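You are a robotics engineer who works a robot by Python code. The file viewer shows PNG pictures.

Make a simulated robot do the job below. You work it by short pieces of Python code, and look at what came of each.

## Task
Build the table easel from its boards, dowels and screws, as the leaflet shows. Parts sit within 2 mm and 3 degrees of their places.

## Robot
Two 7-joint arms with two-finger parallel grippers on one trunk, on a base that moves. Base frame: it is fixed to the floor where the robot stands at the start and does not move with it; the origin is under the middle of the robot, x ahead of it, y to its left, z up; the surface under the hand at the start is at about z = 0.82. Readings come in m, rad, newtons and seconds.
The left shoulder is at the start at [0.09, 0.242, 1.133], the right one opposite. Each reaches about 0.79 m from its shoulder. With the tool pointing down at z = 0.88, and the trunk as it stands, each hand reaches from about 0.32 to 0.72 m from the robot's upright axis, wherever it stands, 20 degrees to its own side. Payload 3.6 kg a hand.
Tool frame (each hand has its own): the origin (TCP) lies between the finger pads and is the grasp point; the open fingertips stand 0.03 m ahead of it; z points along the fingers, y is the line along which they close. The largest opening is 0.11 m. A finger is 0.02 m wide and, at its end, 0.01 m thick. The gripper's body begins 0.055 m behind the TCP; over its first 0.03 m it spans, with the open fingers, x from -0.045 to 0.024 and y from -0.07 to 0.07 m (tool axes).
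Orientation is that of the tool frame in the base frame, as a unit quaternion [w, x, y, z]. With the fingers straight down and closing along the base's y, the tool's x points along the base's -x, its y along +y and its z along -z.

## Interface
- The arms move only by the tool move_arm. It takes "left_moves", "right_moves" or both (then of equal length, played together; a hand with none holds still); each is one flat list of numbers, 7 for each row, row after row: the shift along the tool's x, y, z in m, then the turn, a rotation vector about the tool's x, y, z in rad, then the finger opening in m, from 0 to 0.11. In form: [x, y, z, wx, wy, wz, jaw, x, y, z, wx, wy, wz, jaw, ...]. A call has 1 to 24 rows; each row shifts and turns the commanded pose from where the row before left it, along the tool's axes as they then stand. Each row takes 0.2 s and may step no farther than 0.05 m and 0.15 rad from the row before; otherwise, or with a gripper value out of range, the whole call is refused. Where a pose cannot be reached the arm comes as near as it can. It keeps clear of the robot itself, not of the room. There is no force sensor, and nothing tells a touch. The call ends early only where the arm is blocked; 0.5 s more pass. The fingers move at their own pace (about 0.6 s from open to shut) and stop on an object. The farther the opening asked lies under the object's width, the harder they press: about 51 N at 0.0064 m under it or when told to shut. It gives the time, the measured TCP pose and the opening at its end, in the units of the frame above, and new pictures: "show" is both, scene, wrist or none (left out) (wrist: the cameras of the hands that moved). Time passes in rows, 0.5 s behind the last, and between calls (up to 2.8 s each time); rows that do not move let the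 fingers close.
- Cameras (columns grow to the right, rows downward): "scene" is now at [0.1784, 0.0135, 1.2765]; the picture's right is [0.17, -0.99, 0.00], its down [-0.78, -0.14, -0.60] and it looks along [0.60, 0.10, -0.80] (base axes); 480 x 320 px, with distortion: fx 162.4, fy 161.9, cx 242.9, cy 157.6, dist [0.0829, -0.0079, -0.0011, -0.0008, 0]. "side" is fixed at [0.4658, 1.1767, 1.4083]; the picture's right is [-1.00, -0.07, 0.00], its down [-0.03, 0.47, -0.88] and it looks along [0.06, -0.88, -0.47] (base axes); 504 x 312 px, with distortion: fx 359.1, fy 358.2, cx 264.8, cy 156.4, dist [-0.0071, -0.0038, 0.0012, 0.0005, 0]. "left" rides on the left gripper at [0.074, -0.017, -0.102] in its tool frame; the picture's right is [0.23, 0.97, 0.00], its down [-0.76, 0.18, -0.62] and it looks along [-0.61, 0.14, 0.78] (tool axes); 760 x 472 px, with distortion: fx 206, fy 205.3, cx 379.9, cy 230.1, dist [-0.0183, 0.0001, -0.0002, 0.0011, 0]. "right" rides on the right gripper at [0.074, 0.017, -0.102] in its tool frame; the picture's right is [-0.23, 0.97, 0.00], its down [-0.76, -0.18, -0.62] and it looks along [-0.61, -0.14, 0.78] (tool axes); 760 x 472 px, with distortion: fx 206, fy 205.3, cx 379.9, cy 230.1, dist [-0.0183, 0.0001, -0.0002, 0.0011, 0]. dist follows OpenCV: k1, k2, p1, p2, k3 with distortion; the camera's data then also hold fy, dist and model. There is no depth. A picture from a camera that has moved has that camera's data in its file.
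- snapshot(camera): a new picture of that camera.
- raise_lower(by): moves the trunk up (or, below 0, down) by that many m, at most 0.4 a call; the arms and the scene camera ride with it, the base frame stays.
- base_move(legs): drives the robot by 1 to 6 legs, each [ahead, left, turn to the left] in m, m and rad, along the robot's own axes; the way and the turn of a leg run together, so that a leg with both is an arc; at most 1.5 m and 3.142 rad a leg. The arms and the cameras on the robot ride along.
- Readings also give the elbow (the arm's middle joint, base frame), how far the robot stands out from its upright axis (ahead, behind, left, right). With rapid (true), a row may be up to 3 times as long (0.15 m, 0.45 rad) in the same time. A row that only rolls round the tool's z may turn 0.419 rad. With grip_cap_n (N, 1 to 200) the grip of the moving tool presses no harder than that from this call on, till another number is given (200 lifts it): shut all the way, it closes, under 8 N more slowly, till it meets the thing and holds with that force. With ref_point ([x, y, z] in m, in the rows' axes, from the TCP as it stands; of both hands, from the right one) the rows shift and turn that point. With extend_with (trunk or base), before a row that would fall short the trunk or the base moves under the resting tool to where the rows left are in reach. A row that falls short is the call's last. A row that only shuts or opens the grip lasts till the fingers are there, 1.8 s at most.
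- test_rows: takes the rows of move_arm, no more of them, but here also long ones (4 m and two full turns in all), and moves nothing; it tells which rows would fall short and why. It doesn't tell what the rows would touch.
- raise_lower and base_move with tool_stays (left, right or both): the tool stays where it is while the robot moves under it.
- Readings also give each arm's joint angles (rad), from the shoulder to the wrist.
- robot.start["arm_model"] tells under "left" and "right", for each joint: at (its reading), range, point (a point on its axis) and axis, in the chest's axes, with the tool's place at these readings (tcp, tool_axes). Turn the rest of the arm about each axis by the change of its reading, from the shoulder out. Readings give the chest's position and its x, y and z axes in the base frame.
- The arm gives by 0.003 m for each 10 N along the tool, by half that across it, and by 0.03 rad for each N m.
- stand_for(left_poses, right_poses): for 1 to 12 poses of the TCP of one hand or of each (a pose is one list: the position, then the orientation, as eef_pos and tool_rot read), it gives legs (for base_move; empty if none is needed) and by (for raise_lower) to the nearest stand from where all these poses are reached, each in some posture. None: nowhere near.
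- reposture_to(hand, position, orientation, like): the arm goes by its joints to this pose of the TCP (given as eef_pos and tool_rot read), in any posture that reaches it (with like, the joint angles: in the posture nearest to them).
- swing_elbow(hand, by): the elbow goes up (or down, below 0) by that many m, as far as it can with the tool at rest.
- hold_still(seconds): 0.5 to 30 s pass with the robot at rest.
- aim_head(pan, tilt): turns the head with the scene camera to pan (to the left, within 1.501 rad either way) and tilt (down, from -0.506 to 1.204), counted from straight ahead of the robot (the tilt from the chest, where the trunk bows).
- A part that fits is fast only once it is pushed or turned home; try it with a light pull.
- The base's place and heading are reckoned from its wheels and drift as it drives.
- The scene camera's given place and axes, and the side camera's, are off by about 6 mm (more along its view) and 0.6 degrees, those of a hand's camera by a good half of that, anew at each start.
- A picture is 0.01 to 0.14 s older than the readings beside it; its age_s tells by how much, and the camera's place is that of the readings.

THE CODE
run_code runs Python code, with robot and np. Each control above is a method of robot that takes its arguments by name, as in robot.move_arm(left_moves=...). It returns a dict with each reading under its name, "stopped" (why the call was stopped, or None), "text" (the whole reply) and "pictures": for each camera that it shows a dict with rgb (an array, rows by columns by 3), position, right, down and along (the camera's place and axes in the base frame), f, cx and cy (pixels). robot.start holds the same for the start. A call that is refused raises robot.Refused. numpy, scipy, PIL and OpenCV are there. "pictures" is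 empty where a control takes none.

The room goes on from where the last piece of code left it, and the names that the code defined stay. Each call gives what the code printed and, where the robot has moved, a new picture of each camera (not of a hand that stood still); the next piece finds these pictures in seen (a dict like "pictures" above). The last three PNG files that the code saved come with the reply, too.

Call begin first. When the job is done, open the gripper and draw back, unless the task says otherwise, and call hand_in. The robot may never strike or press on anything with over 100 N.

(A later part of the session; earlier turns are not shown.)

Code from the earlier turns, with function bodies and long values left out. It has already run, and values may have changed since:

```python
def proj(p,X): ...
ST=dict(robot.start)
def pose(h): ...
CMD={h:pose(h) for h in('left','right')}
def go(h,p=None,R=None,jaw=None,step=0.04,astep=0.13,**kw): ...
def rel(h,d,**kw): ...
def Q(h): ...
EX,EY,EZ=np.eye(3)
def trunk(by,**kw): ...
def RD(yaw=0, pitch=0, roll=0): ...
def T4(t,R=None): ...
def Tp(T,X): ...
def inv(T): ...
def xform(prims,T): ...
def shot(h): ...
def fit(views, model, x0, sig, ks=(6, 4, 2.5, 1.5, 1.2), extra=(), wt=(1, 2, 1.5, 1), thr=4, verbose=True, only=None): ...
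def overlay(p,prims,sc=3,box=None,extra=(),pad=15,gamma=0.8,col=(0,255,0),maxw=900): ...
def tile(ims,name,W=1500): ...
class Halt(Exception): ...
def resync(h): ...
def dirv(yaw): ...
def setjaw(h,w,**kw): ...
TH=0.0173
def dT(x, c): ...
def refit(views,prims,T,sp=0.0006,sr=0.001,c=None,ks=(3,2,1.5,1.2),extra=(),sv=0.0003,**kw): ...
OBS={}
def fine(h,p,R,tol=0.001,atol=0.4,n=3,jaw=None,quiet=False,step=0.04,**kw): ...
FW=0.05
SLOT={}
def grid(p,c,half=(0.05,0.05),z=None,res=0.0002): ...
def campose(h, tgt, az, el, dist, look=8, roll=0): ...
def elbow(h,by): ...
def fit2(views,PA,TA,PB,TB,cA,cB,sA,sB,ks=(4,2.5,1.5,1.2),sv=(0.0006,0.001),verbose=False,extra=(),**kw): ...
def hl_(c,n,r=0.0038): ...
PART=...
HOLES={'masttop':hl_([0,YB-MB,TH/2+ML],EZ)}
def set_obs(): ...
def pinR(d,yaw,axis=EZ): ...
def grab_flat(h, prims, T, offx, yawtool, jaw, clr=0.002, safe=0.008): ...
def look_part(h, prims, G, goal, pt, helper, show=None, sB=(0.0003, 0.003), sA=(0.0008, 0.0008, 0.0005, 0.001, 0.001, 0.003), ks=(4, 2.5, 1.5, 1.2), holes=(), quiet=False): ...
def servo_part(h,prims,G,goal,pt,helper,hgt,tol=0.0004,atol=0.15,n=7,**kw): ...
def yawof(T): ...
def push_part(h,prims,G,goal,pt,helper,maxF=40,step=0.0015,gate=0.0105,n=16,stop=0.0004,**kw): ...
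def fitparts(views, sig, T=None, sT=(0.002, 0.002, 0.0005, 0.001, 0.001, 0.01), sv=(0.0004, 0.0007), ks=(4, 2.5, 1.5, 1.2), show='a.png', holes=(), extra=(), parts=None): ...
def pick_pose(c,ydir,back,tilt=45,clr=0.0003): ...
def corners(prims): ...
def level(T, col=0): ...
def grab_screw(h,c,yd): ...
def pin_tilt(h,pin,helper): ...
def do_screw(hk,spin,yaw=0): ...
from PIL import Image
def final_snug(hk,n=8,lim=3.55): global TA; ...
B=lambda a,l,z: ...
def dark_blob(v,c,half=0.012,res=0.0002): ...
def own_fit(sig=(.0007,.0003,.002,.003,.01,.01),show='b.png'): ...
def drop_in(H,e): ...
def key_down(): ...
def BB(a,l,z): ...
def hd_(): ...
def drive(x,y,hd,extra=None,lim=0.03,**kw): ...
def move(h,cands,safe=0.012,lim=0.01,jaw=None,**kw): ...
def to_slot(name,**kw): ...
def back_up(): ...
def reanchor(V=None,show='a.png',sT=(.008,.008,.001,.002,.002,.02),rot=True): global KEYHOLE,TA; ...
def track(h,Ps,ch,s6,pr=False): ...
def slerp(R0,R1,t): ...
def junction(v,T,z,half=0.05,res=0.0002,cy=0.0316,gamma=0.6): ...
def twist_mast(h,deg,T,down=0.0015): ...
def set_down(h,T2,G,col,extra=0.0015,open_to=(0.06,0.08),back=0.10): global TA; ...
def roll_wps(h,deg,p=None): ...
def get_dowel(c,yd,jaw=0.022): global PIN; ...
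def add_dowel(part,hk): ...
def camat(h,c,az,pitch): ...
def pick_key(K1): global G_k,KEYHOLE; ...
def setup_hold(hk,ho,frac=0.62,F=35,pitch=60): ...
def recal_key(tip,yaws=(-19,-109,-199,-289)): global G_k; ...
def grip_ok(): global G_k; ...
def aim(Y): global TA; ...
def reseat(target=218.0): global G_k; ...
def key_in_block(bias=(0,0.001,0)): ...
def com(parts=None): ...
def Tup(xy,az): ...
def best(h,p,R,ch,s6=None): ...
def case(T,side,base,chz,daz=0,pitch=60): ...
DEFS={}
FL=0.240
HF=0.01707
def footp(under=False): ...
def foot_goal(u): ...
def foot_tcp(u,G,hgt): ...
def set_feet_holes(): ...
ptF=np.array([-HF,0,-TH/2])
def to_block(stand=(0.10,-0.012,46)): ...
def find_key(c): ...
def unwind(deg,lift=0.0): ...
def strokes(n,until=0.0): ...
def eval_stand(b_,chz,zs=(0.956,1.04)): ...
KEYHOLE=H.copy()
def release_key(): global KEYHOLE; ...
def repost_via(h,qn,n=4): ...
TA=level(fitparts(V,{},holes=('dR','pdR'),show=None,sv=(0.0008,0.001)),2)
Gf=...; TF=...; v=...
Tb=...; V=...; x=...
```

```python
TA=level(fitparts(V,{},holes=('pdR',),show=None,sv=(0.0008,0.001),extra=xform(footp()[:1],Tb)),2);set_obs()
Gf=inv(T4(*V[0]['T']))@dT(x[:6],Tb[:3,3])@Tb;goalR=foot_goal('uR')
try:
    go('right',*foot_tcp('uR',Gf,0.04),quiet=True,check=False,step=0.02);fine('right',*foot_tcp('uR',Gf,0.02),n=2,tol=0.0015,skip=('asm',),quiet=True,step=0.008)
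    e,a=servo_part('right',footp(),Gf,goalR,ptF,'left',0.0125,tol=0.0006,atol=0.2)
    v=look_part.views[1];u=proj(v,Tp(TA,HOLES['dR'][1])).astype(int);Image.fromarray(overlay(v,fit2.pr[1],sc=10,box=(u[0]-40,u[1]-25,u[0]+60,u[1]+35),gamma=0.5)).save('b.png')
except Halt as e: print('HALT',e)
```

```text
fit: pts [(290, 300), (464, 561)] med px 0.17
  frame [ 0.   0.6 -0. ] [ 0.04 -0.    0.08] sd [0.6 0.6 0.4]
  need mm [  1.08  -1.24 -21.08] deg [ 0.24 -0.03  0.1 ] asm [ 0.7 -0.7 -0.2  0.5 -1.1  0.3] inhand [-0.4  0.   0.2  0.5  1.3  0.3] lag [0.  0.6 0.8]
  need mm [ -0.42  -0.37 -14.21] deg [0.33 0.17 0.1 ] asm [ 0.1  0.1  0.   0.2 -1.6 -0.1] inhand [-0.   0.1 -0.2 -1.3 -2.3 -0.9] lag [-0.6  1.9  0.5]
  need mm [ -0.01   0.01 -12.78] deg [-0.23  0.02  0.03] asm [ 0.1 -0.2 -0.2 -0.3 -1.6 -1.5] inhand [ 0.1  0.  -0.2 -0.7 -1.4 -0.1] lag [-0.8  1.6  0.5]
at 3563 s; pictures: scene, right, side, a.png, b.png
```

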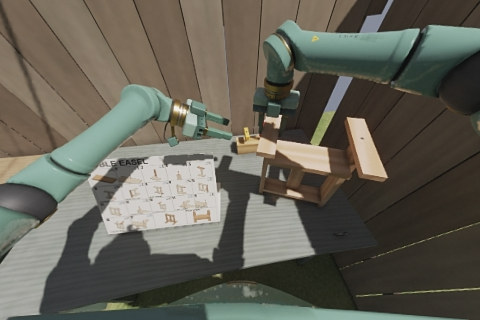

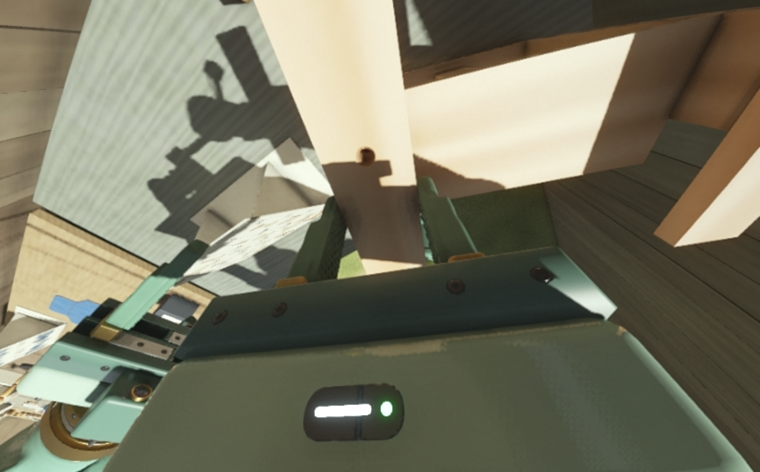

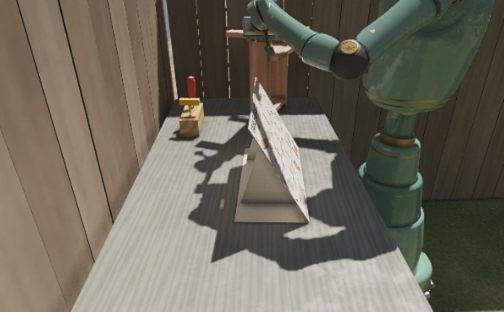

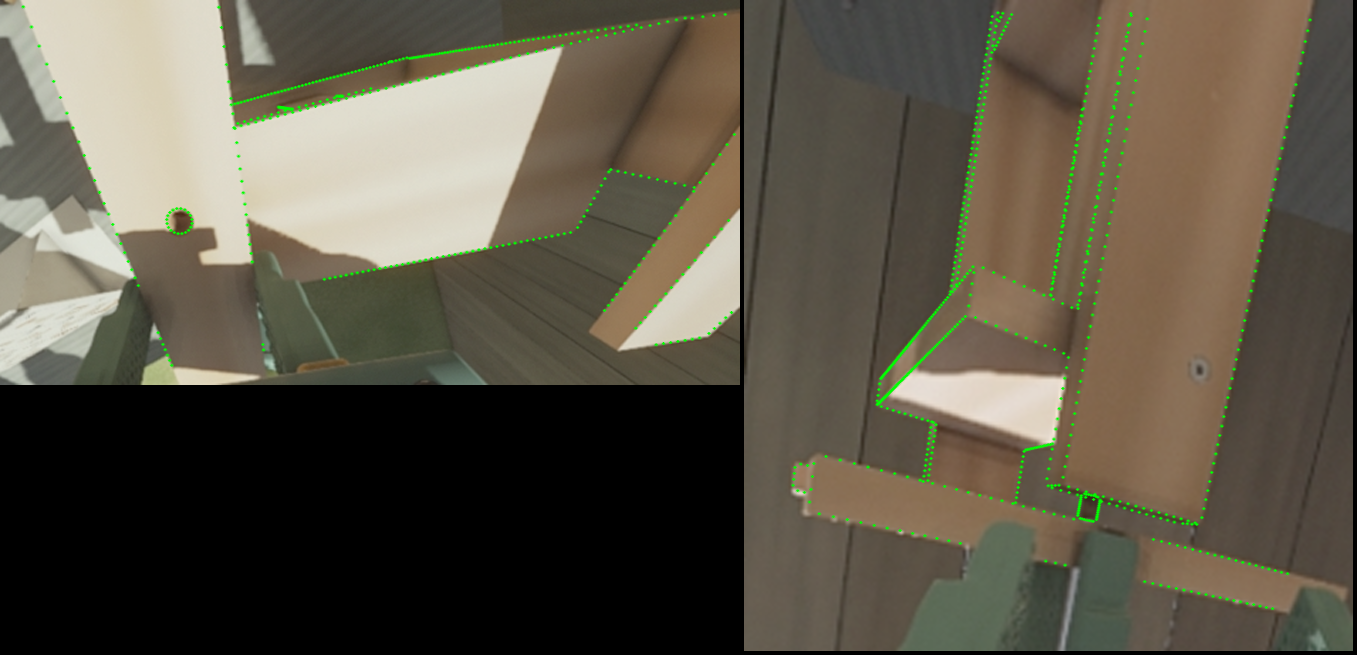

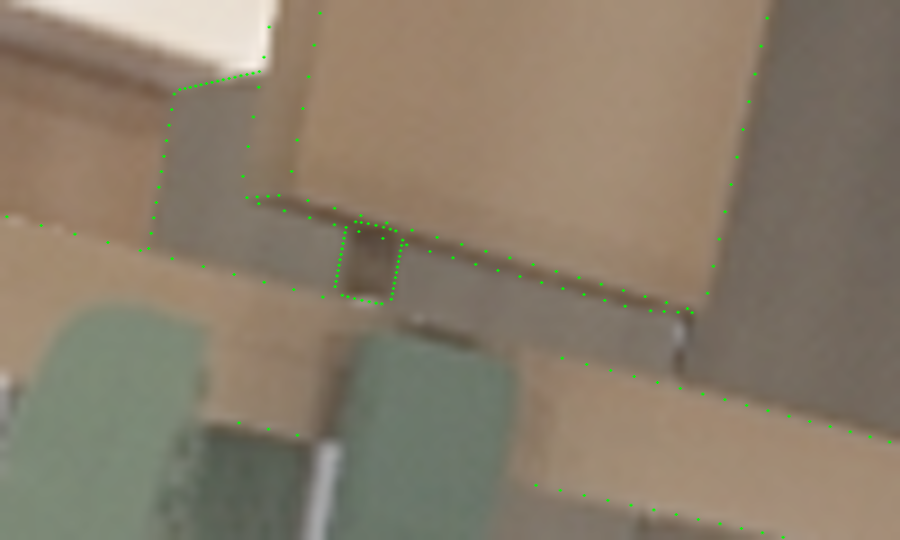

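```python
TA=level(look_part.TA,2);set_obs()
KW=dict(sA=(.0012,.0012,.0005,.003,.003,.005),sB=(.0004,.004))
try:
    rel('right',[0,0,-0.0015],quiet=True,check=False)
    gap,F=push_part('right',footp(),Gf,goalR,ptF,'left',maxF=44,step=0.0012,gate=0.0082,n=26,stop=-0.001,**KW)
    v=look_part.views[1];u=proj(v,Tp(TA,HOLES['dR'][1])).astype(int);Image.fromarray(overlay(v,fit2.pr[1],sc=10,box=(u[0]-40,u[1]-25,u[0]+60,u[1]+35),gamma=0.5)).save('a.png')
except Halt as e: print('HALT',e)
```

```text
(gap,N,lat,yaw) [(np.float64(9.9), 2, [-0.2, 0.3], np.float64(-0.02)), (np.float64(8.7), 1, [0.2, 0.1], np.float64(0.03)), (np.float64(7.6), 2, [0.5, 0.3], np.float64(0.05)), (np.float64(7.4), 5, [0.5, 0.2], np.float64(-0.03)), (np.float64(6.6), 5, [0.5, 0.3], np.float64(0.01)), (np.float64(5.9), 7, [0.6, 0.4], np.float64(-0.01)), (np.float64(5.8), 11, [0.7, 0.6], np.float64(0.04)), (np.float64(4.9), 12, [0.4, 0.1], np.float64(0.11)), (np.float64(4.6), 14, [0.5, 0.2], np.float64(0.06)), (np.float64(3.7), 17, [0.3, 0.4], np.float64(0.03)), (np.float64(3.7), 20, [0.6, 0.1], np.float64(-0.04)), (np.float64(3.0), 21, [0.5, -0.2], np.float64(-0.01)), (np.float64(2.5), 24, [0.4, 0.2], np.float64(0.06)), (np.float64(1.8), 26, [0.3, -0.2], np.float64(0.04)), (np.float64(1.5), 28, [0.4, -0.5], np.float64(0.04)), (np.float64(0.6), 29, [0.5, 0.0], np.float64(-0.03)), (np.float64(0.5), 34, [0.6, -0.0], np.float64(0.02)), (np.float64(0.4), 37, [0.2, -0.1], np.float64(0.04)), (np.float64(0.3), 39, [0.2, -0.0], np.float64(0.06)), (np.float64(0.2), 43, [0.3, -0.2], np.float64(0.04)), (np.float64(0.3), 47, [0.2, -0.2], np.float64(0.04))] deg [-0.1  -0.05  0.04] inhand [-0.7  0.2 -0.  -0.5 -1.2 -0.8]
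at 3572 s; pictures: scene, right, side, b.png, a.png
```

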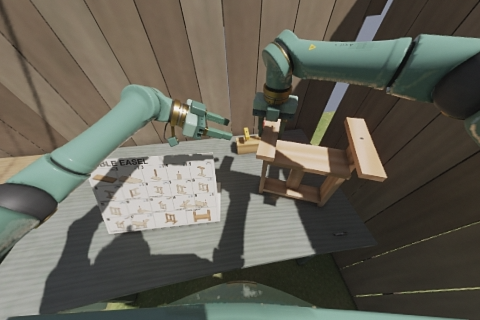

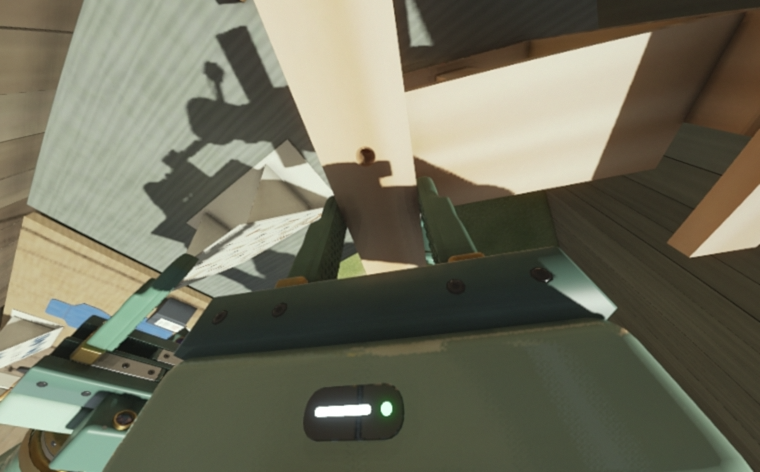

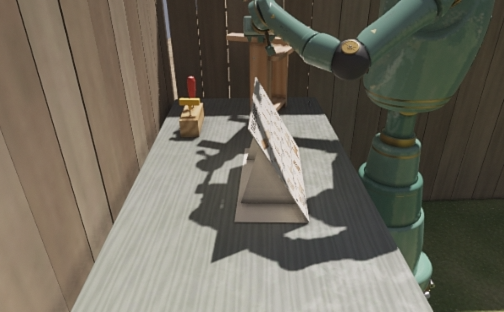

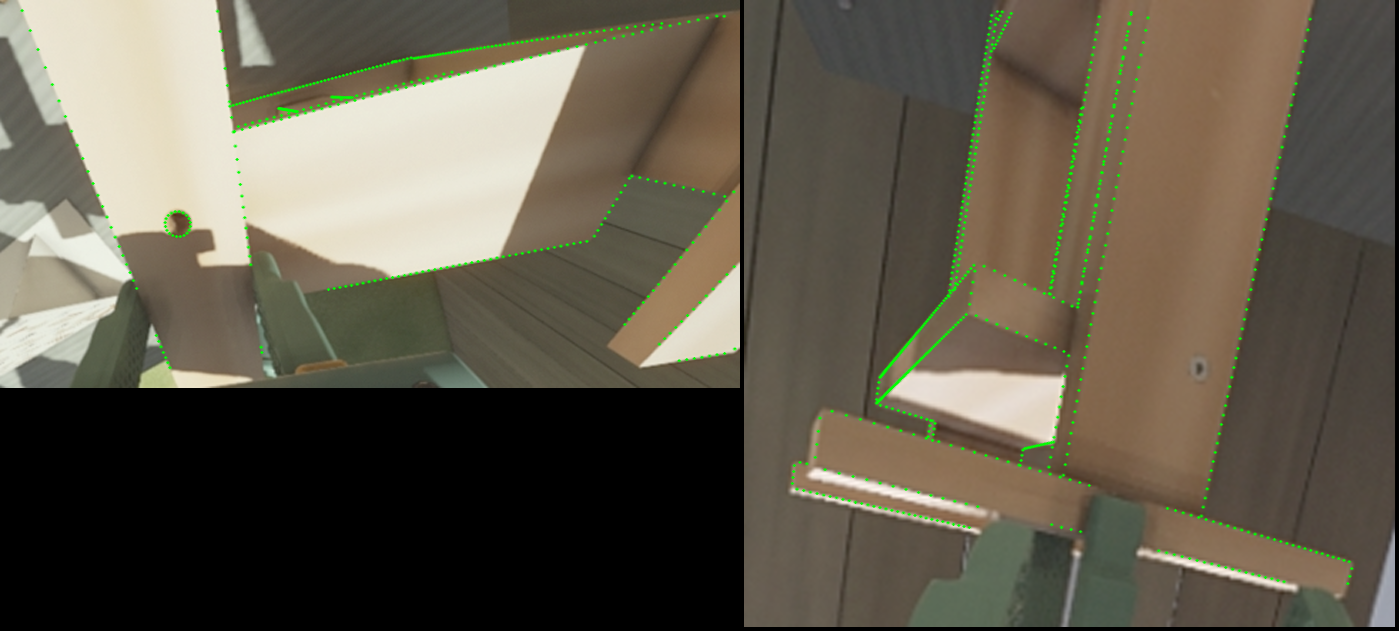

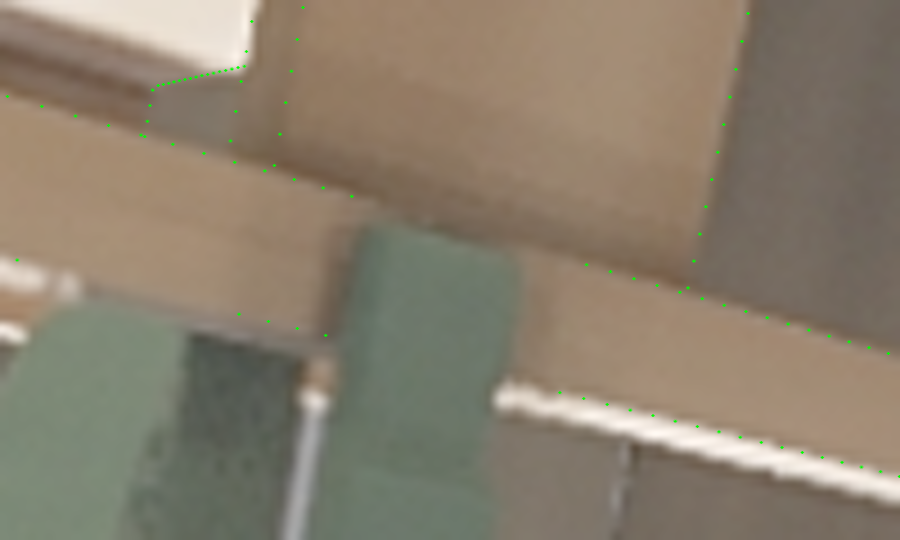

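```python
try:
    r=rel('right',[0,0,-0.002],quiet=True,check=False,step=0.0015);e,a,lag=look_part('right',footp(),Gf,goalR,ptF,'left',**KW)
    go('right',push_part.rest-[0,0,0.0005],quiet=True,check=False,step=0.004);e,a,lag=look_part('right',footp(),Gf,goalR,ptF,'left',**KW)
    setjaw('right',0.056);setjaw('right',0.075);rel('right',[0,0,0.03],quiet=True,check=False,step=0.01);rel('right',[0.02,-0.005,0.04],quiet=True,check=False);resync('right')
    PART['uR']=PART['uR'][:1];PART['fR']=xform(footp()[:1],T4([0,0,-0.0003])@goalR);HOLES['sR']=hl_(Tp(goalR,[HF,0,TH/2+0.0003]),-EZ,0.005)
    V=[shot('right'),shot('left')];T=fitparts(V,{'fR':(.001,.001,.001,.004,.004,.02)},sv=(0.0008,0.001));TA=level(T,2);set_obs()
    move('left',[[(CMD['left'][0]+[0,0.0,-0.036],None)]],safe=0.008);resync('left')
    v=shot('left');u=proj(v,Tp(TA,HOLES['dR'][1])).astype(int);print(v['position']);Image.fromarray(overlay(v,[HOLES['dR']],sc=10,box=(u[0]-35,u[1]-25,u[0]+65,u[1]+35),gamma=0.5)).save('b.png')
except Halt as e: print('HALT',e)
```

```text
need mm [ 0.29 -0.17 -0.19] deg [-0.08 -0.05  0.08] asm [-0.8 -0.2 -0.4  0.5 -5.7  0.3] inhand [-0.7  0.2  0.  -0.2 -1.2 -0.7] lag [-0.9  1.4 16.2]
  need mm [ 0.16 -0.15 -0.18] deg [-0.11 -0.15  0.03] asm [-0.6 -0.4 -0.3  0.8 -4.7  0.2] inhand [-0.6  0.1  0.   0.1 -0.2 -0.4] lag [-0.7  1.3  0.5]
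 fit: pts [(462, 519), (450, 553)] med px 0.17
  frame [ 0.1  0.4 -0.3] [-0.04 -0.07  0.  ] sd [0.6 0.6 0.4]
   fR [-1.02 -0.65  0.41] [0.14 0.02 0.21] sd [0.3  0.35 0.24] [0.07 0.23 0.06]
ok, clearance 0.037
left at [ 0.5798 -0.0236  1.173 ] [ 0.846  0.59  -0.791  1.646  1.984 -1.185 -0.452] elb [0.3248, 0.311, 1.1982] clear 0.121 leaflet w 0.0596
[0.5399 0.0894 1.1577]
at 3577 s; pictures: scene, right, left, side, a.png, b.png
```

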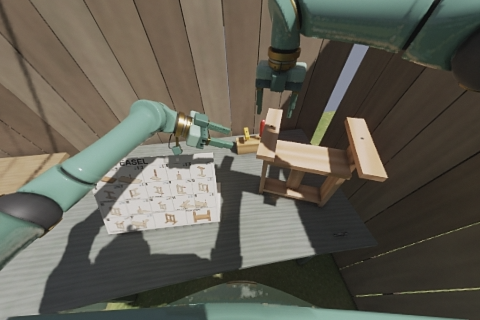

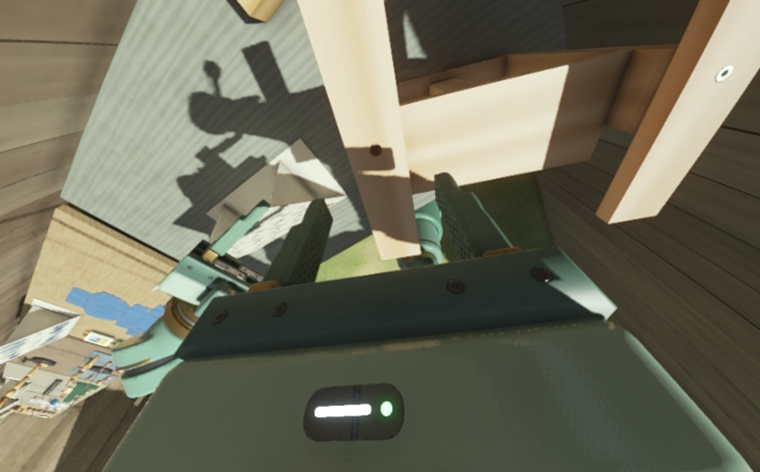

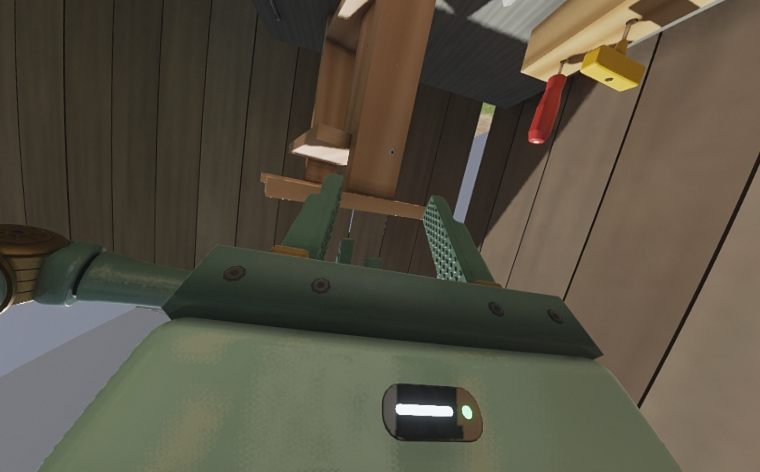

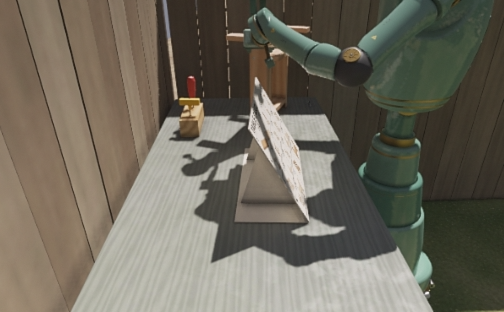

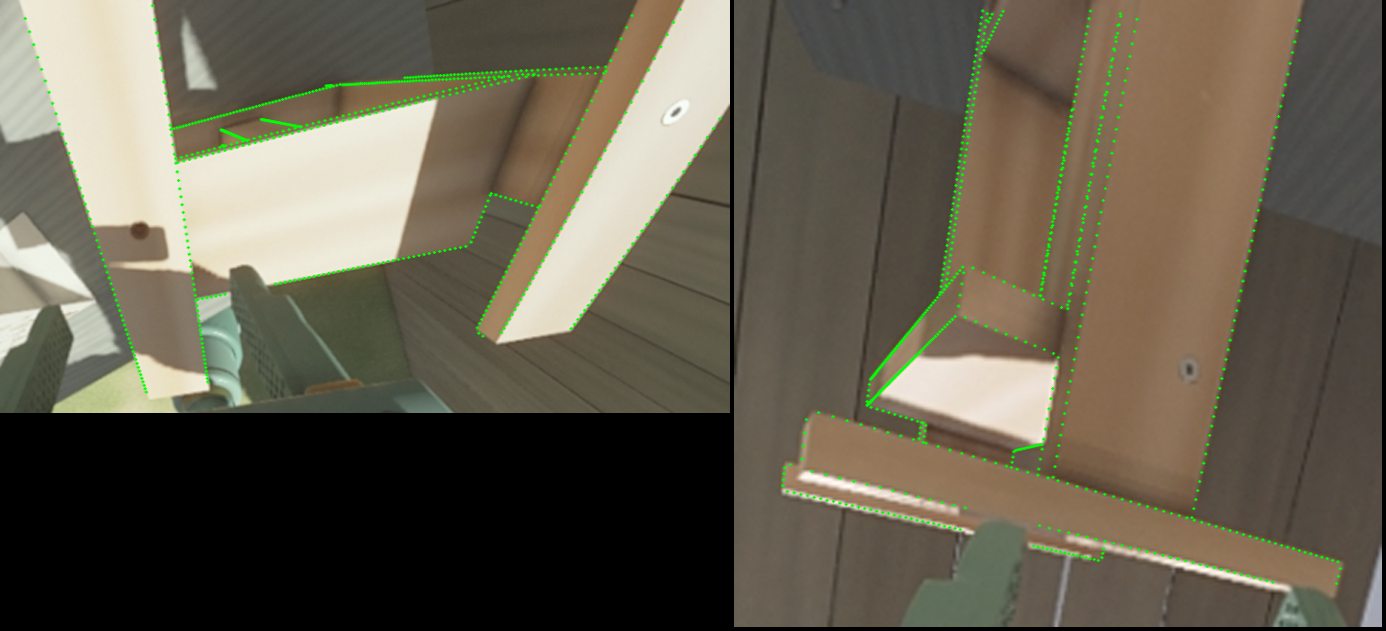

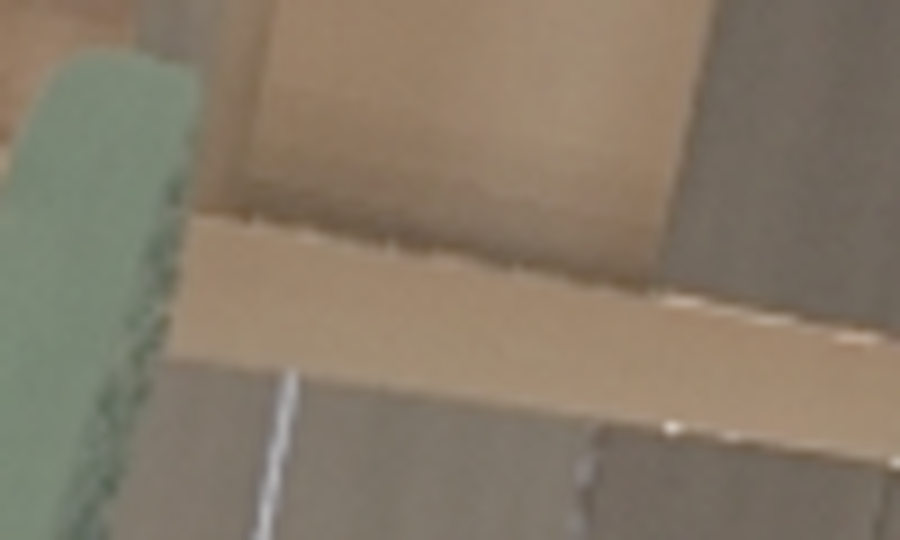

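```python
D_=T4([-0.0005,-0.0003,0.0003]);PART['fR']=xform(PART['fR'],D_);HOLES['sR']=xform([HOLES['sR']],D_)[0];set_obs()
hw=Tp(TA,HOLES['sR'][1]);print(hw,SLOT['s1'])
try:
    pL,RL=campose('left',hw+[0,0.03,0.09],-85,25,0.28)
    move('left',[[(CMD['left'][0]+[0,0.02,0.09],None),(pL,RL)]]);resync('left')
    move('right',[[(np.array([0.55,-0.3,1.30]),RD(-160,0)),(np.array([0.47,-0.48,1.29]),RD(-110,0)),(np.array([x_,y_,1.27]),RD(-83,0))] for x_,y_ in((0.43,-0.59),(0.46,-0.59),(0.48,-0.6))],jaw=0.07);resync('right')
    trunk(-0.10);resync('left');resync('right')
    c=SLOT['s1'];p,R=pick_pose(c,96.7,0.010,45)
    move('right',[[(np.array([x_,-0.59,1.0]),RD(-83.3,-5)),(np.array([0.41,-0.56,0.93]),RD(-83.3,-25)),(p+[0,-0.03,0.045],R)] for x_ in(0.42,0.44)]);resync('right')
    v=shot('right');Image.fromarray(grid(v,(c[0],c[1]),half=(0.03,0.05),res=0.000125)).save('a.png');print(c,Q('right'))
except Halt as e: print('HALT',e)
```

```text
[ 0.6203 -0.1847  1.1809] [ 0.3942 -0.4666  0.    ]
ok, clearance 0.033
left at [ 0.6282 -0.0191  1.3956] [ 1.473  0.459 -0.85   1.276  2.379 -1.655 -0.166] elb [0.4046, 0.2715, 1.3525] clear 0.244 leaflet w 0.0596
ok, clearance 0.062
right at [ 0.433  -0.5923  1.2686] [ 2.431  1.471 -2.173  1.745 -2.236  2.208 -2.232] elb [0.1525, -0.6331, 1.3973] clear 0.136 fenceR w 0.0691
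chest [0.1076, -0.0843, 1.2682] [-0.382, 0.381] None {}
ok, clearance 0.061
right at [ 0.3961 -0.5222  0.8928] [ 1.155  1.375 -1.794  1.398 -1.045  1.354 -2.566] elb [0.1945, -0.6279, 1.2179] clear 0.091 fenceR w 0.0691
[ 0.3942 -0.4666  0.    ] [ 1.155  1.375 -1.794  1.398 -1.045  1.354 -2.566]
at 3592 s; pictures: scene, right, left, side, a.png
```

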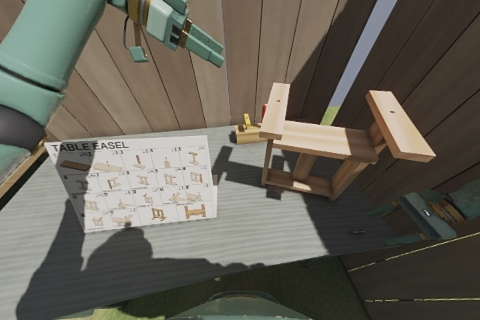

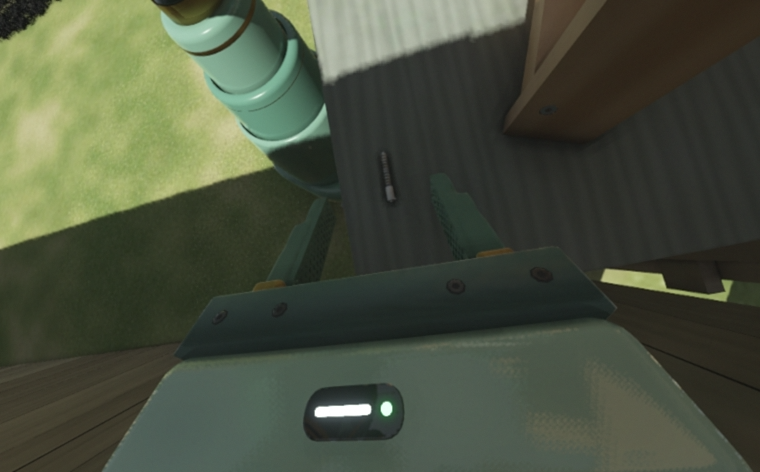

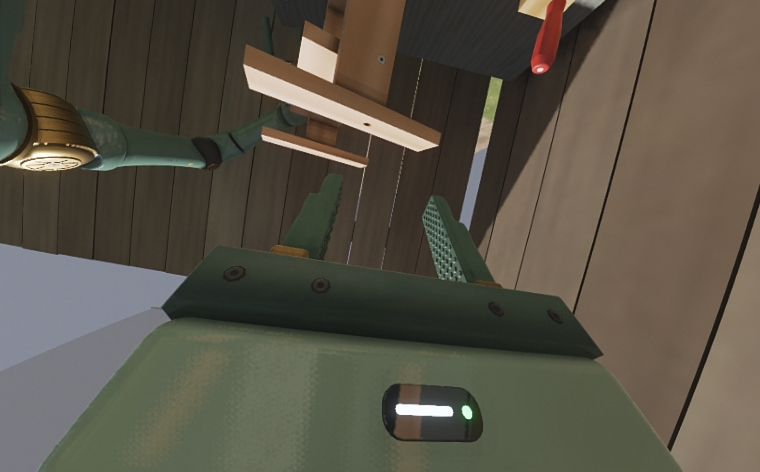

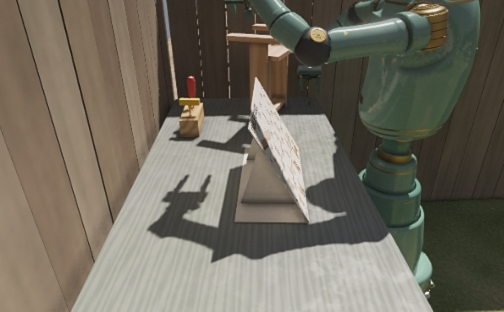

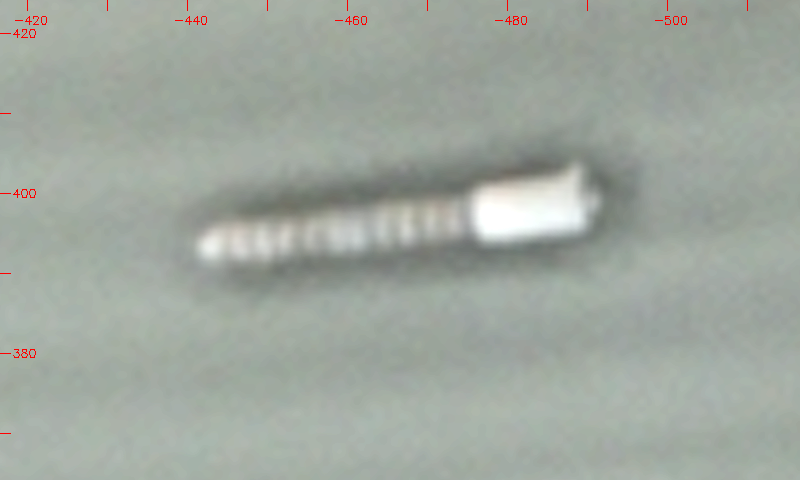

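```python
try:
    setjaw('right',0.022);spin,im=grab_screw('right',np.array([0.3961,-0.4658,0]),96.7);tile([im],'c.png');print(spin)
    move('right',[[(np.array([0.41,-0.56,0.94]),RD(-83.3,-25)),(np.array([0.43,-0.585,1.0]),RD(-83.3,-5)),(np.array([0.44,-0.585,1.17]),RD(-83,0))]]);resync('right')
    trunk(0.10);resync('left');resync('right')
    move('right',[[(np.array([0.47,-0.48,1.30]),RD(-60,0)),(np.array([0.50,-0.33,1.31]),RD(-30,15))]]);resync('right')
    d=np.array([0.672,spin[1][1],0.741]);d/=np.linalg.norm(d);g=spin[0]-spin[1]*0.033;spin=(g+d*0.033,d,0.045,0.0033)
    move('left',[[campose('left',hw,az_,25,0.28)] for az_ in(-90,-80,-70)]);resync('left')
    R=pinR(spin[1],0,EZ);move('right',[[(hw+EZ*0.06-R@spin[0]+[-0.02,-0.05,0],RD(-10,35)),(hw+EZ*0.025-R@spin[0],R)]]);resync('right')
    TA=level(fitparts([shot('right'),shot('left')],{},holes=('sR',),sv=(0.0008,0.001)),2);set_obs()
    spin=pin_tilt('right',spin,'left');print(spin)
except Halt as e: print('HALT',e)
```

```text
width 0.0055 0.0054
 fit: pts [(10, 19)] med px 0.32
  inhand [-0.653  -0.2577 -0.7954] [0.2376 0.3795 9.293 ]
(array([ 0.0172, -0.0003,  0.0519]), array([ 0.7071, -0.0008,  0.7071]), 0.045, 0.0033)
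ok, clearance 0.053
right at [ 0.4386 -0.5842  1.1711] [ 1.635  1.508 -1.239  1.803 -2.402  2.393 -2.304] elb [0.1693, -0.6365, 1.2714] clear 0.131 fenceR w 0.0054
chest [0.0908, -0.085, 1.366] [-0.481, 0.282] None {}
ok, clearance 0.09
right at [ 0.5006 -0.3299  1.312 ] [ 1.829  0.871 -1.403  1.995 -2.416  2.32  -2.382] elb [0.32, -0.5498, 1.4194] clear 0.196 fenceR w 0.0054
ok, clearance 0.128
left at [ 0.6399 -0.0489  1.3036] [ 1.283  0.332 -0.754  1.192  2.257 -1.688 -0.332] elb [0.4072, 0.2357, 1.2884] clear 0.191 leaflet w 0.0596
ok, clearance 0.032
right at [ 0.5965 -0.1872  1.255 ] [ 1.789  0.532 -1.688  1.939 -2.667  1.656 -2.159] elb [0.384, -0.4627, 1.4125] clear 0.168 asm w 0.0054
 fit: pts [(219, 223), (415, 432)] med px 0.22
  frame [-1.  -0.8 -0.3] [ 0.08  0.05 -0.14] sd [0.6 0.6 0.4]
  pin [0.5 0. ] [ 0.   1.5  0.  -0.6 -0.5 -1.   0.9  0.3  0. ] sd 0.6
(array([ 0.0173, -0.0002,  0.0518]), array([ 0.6783, -0.0011,  0.7348]), 0.045, 0.0033)
at 3612 s; pictures: scene, right, left, side, c.png, a.png, b.png
```

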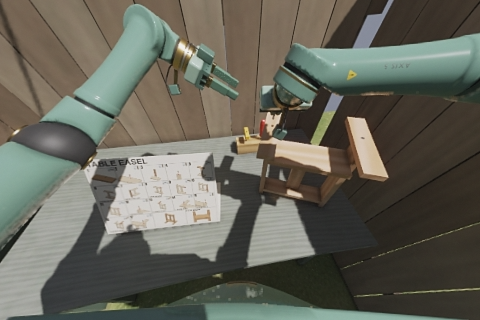

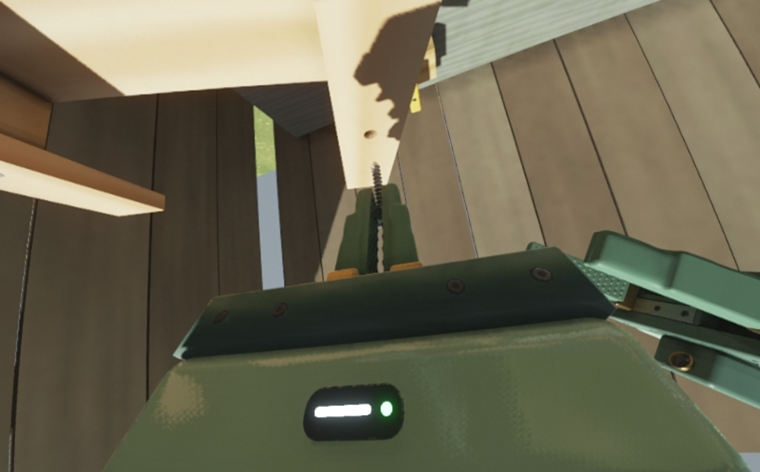

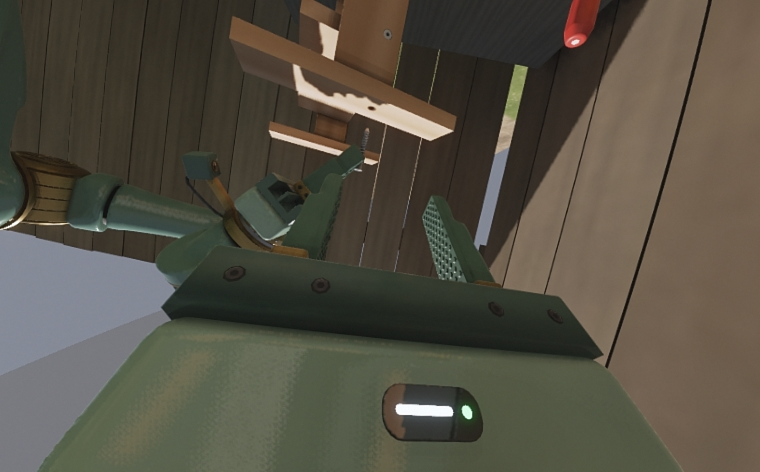

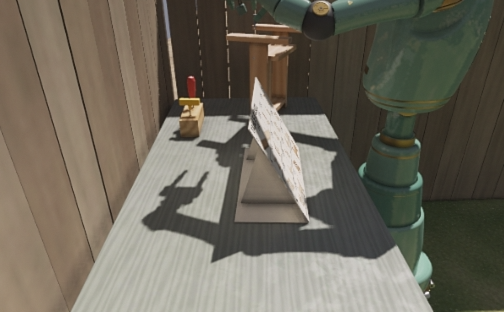

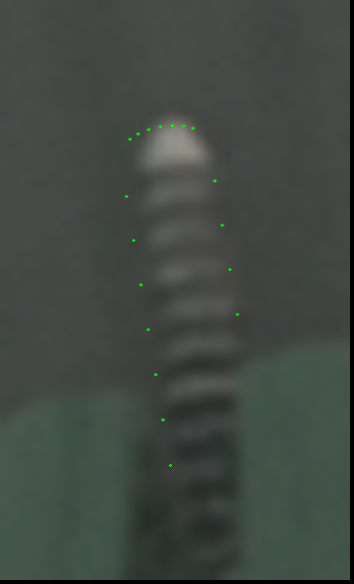

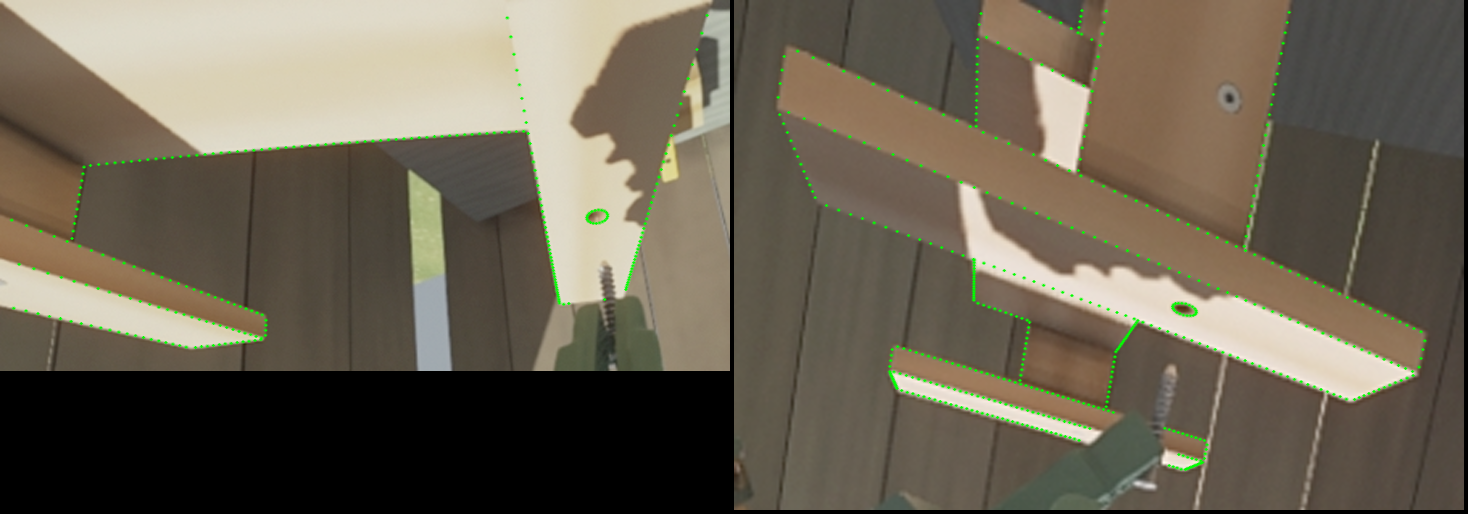

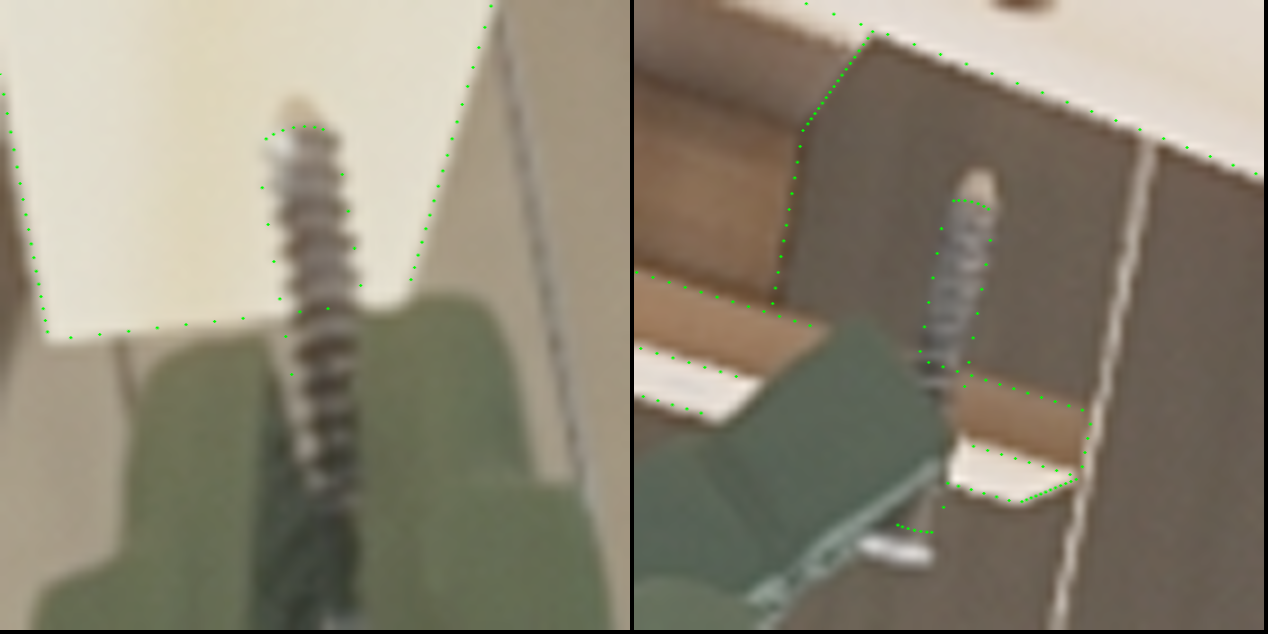

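```python
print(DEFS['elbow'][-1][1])
try:
    elbow('right',0.04);resync('right');print(Q('right'))
    print(do_screw('sR',spin,0))
except Halt as e: print('HALT',e)
```

```text
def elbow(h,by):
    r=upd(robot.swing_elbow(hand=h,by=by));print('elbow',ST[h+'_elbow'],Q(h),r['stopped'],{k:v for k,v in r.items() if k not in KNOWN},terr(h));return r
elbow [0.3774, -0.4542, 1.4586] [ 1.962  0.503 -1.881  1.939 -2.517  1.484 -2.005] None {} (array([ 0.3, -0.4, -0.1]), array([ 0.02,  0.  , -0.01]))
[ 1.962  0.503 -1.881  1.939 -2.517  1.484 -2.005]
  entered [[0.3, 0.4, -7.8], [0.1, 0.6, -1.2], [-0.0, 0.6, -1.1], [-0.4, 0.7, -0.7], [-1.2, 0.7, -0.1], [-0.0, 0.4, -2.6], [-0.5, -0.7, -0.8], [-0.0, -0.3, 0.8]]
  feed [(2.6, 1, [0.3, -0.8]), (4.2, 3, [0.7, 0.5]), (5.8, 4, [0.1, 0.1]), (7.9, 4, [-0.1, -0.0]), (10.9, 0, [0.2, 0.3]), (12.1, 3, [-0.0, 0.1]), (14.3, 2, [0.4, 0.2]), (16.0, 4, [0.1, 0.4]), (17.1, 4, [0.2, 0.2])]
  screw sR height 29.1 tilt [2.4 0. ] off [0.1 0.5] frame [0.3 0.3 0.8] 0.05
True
at 3626 s; pictures: scene, right, side, b.png, a.png
```

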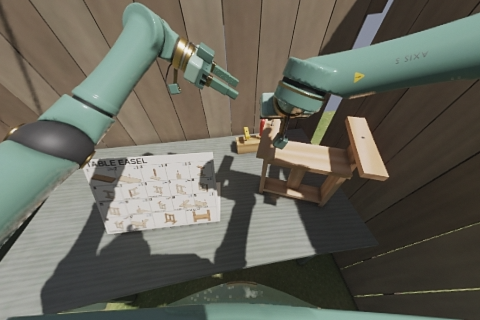

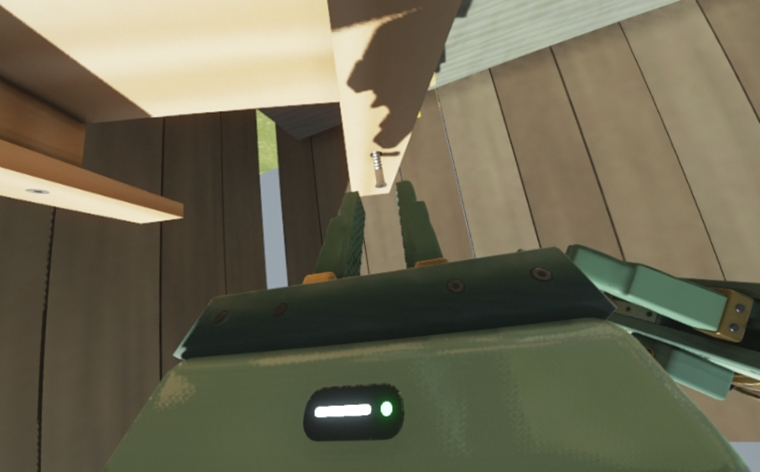

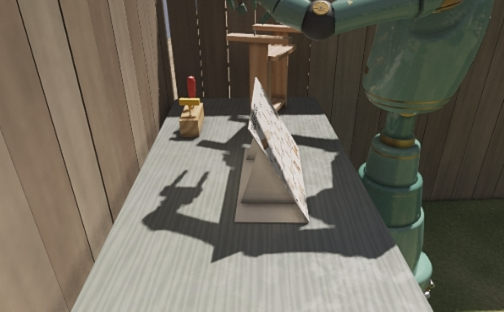

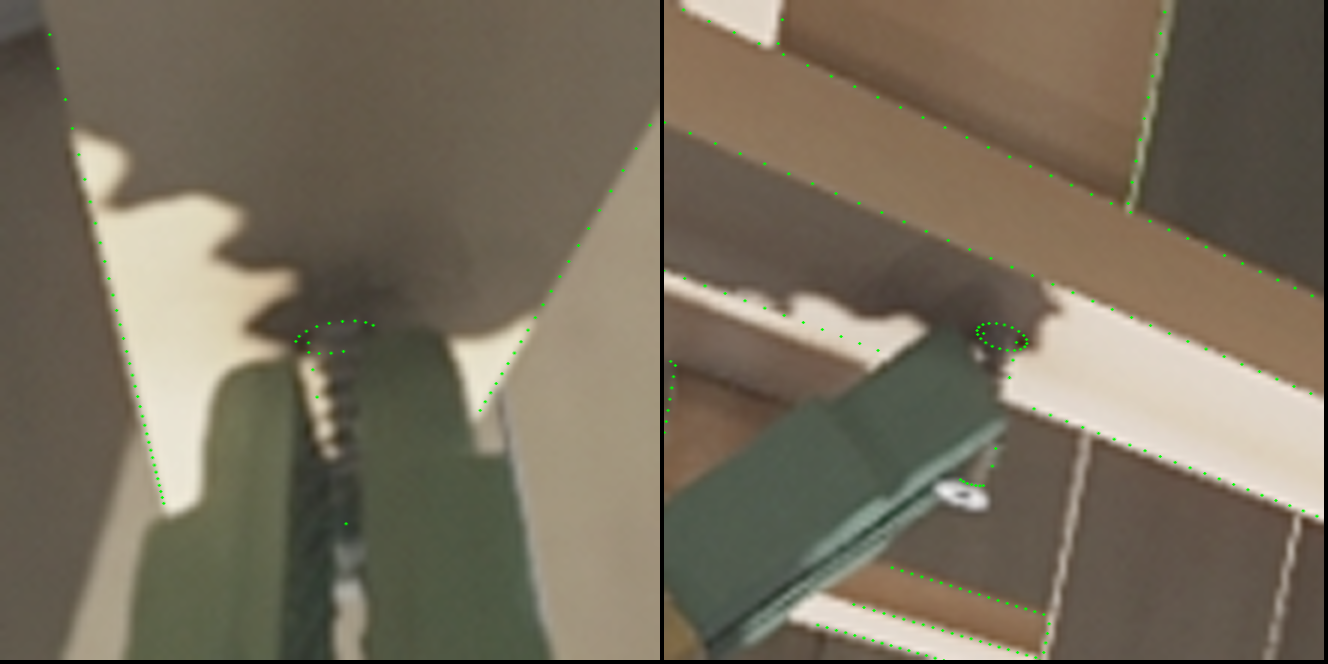

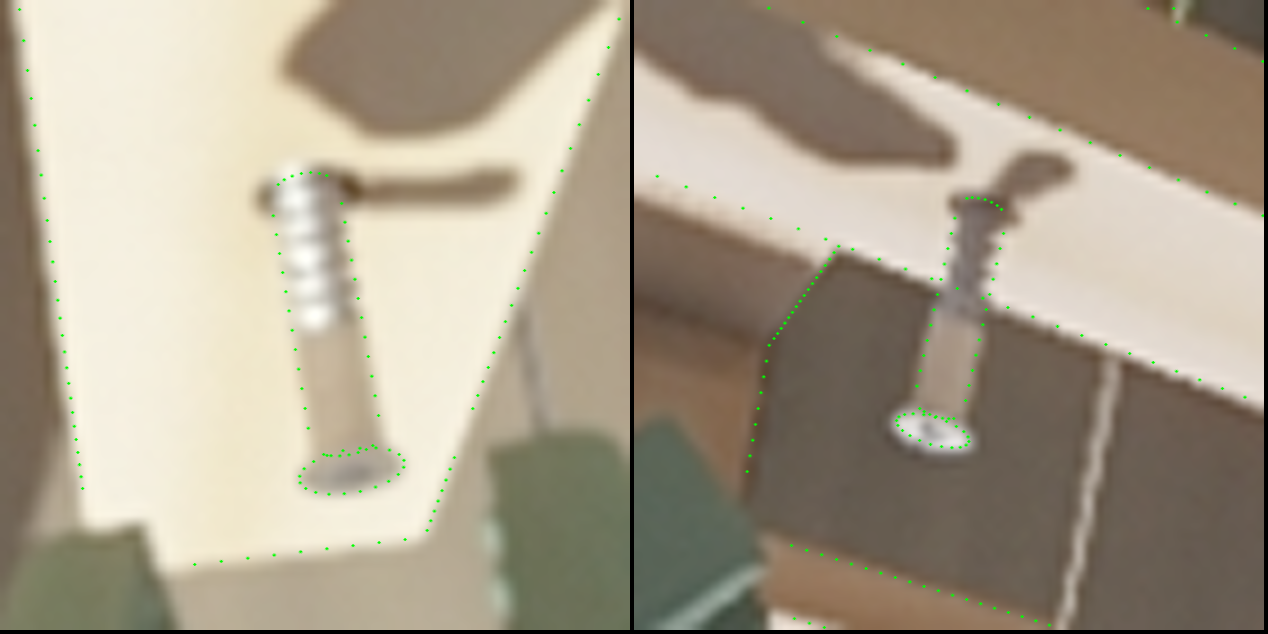

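```python
VF=OBS['sR']
for b_,chz in(((0.085,0.11,56),1.31),((0.085,0.10,52),1.30),((0.085,0.12,60),1.31),((0.085,0.11,66),1.32)):
    o=eval_stand(b_,chz,zs=(0.956,))[0];print(b_,chz,o[0],[(a,float(c),float(d)) for a,_,c,d in o[1]])
```

```text
(0.085, 0.11, 56) 1.31 0.592 [(-21, -0.003, 0.098), (-2, 0.004, 0.115), (17, 0.019, 0.128), (36, 0.037, 0.137)]
(0.085, 0.1, 52) 1.3 0.592 [(-18, -0.016, 0.108), (2, -0.006, 0.123), (21, 0.012, 0.135), (40, 0.031, 0.142)]
(0.085, 0.12, 60) 1.31 0.591 [(-16, 0.005, 0.096), (3, 0.014, 0.114), (22, 0.031, 0.127), (41, 0.051, 0.137)]
(0.085, 0.11, 66) 1.32 0.59 [(-19, 0.011, 0.093), (0, 0.018, 0.112), (19, 0.034, 0.128), (38, 0.054, 0.139), (56, 0.065, 0.146)]
at 3626 s; pictures: none, as the robot has not moved
```

```python
try:
    rel('right',[-0.02,0,0.06],quiet=True);rel('left',[0,0.03,0.05],quiet=True)
    move('right',[[(BB(0.47,-0.22,1.36),RD(hd_()-60,0))]],jaw=0.095);resync('right')
    move('left',[[(BB(0.47,0.14,1.39),RD(hd_()-35,50))]]);resync('left')
    drive(0.085,0.12,61)
    move('right',[[(np.array([0.70,0.17,1.35]),RD(-50,0)),(np.array([0.80,0.0,1.32]),RD(-82,0))]]);resync('right')
    trunk(1.315-ST['chest position'][2]);resync('left');resync('right')
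    move('right',[[(np.r_[KEYHOLE[:2]+[-0.015,0.03],1.18],RD(-82,0)),(np.r_[KEYHOLE[:2],1.04],RD(-82,0))]],safe=0.0,lim=0.02);resync('right')
    K1,x=find_key(KEYHOLE)
except Halt as e: print('HALT',e)
```

```text
ok, clearance 0.093
right at [ 0.5431 -0.31    1.3599] [ 2.168  0.674 -1.808  1.531 -1.864  2.105 -1.977] elb [0.3318, -0.5004, 1.4968] clear 0.244 fenceR w 0.095
ok, clearance 0.196
left at [0.5496 0.0528 1.393 ] [ 1.553  0.841 -0.967  2.089  1.801 -1.632  1.103] elb [0.3441, 0.3695, 1.3702] clear 0.288 leaflet w 0.0596
  drive clearance 0.122 sR
base [0.0864, 0.1235, 1.045] None {}
right hand would fall short: row 10, 11, 12, 13 (row 10: joint 1, 6 at its end (1 is at the shoulder); short by 0.011 m and 0.035 
HALT no way
at 3638 s; pictures: scene, right, left, side
```

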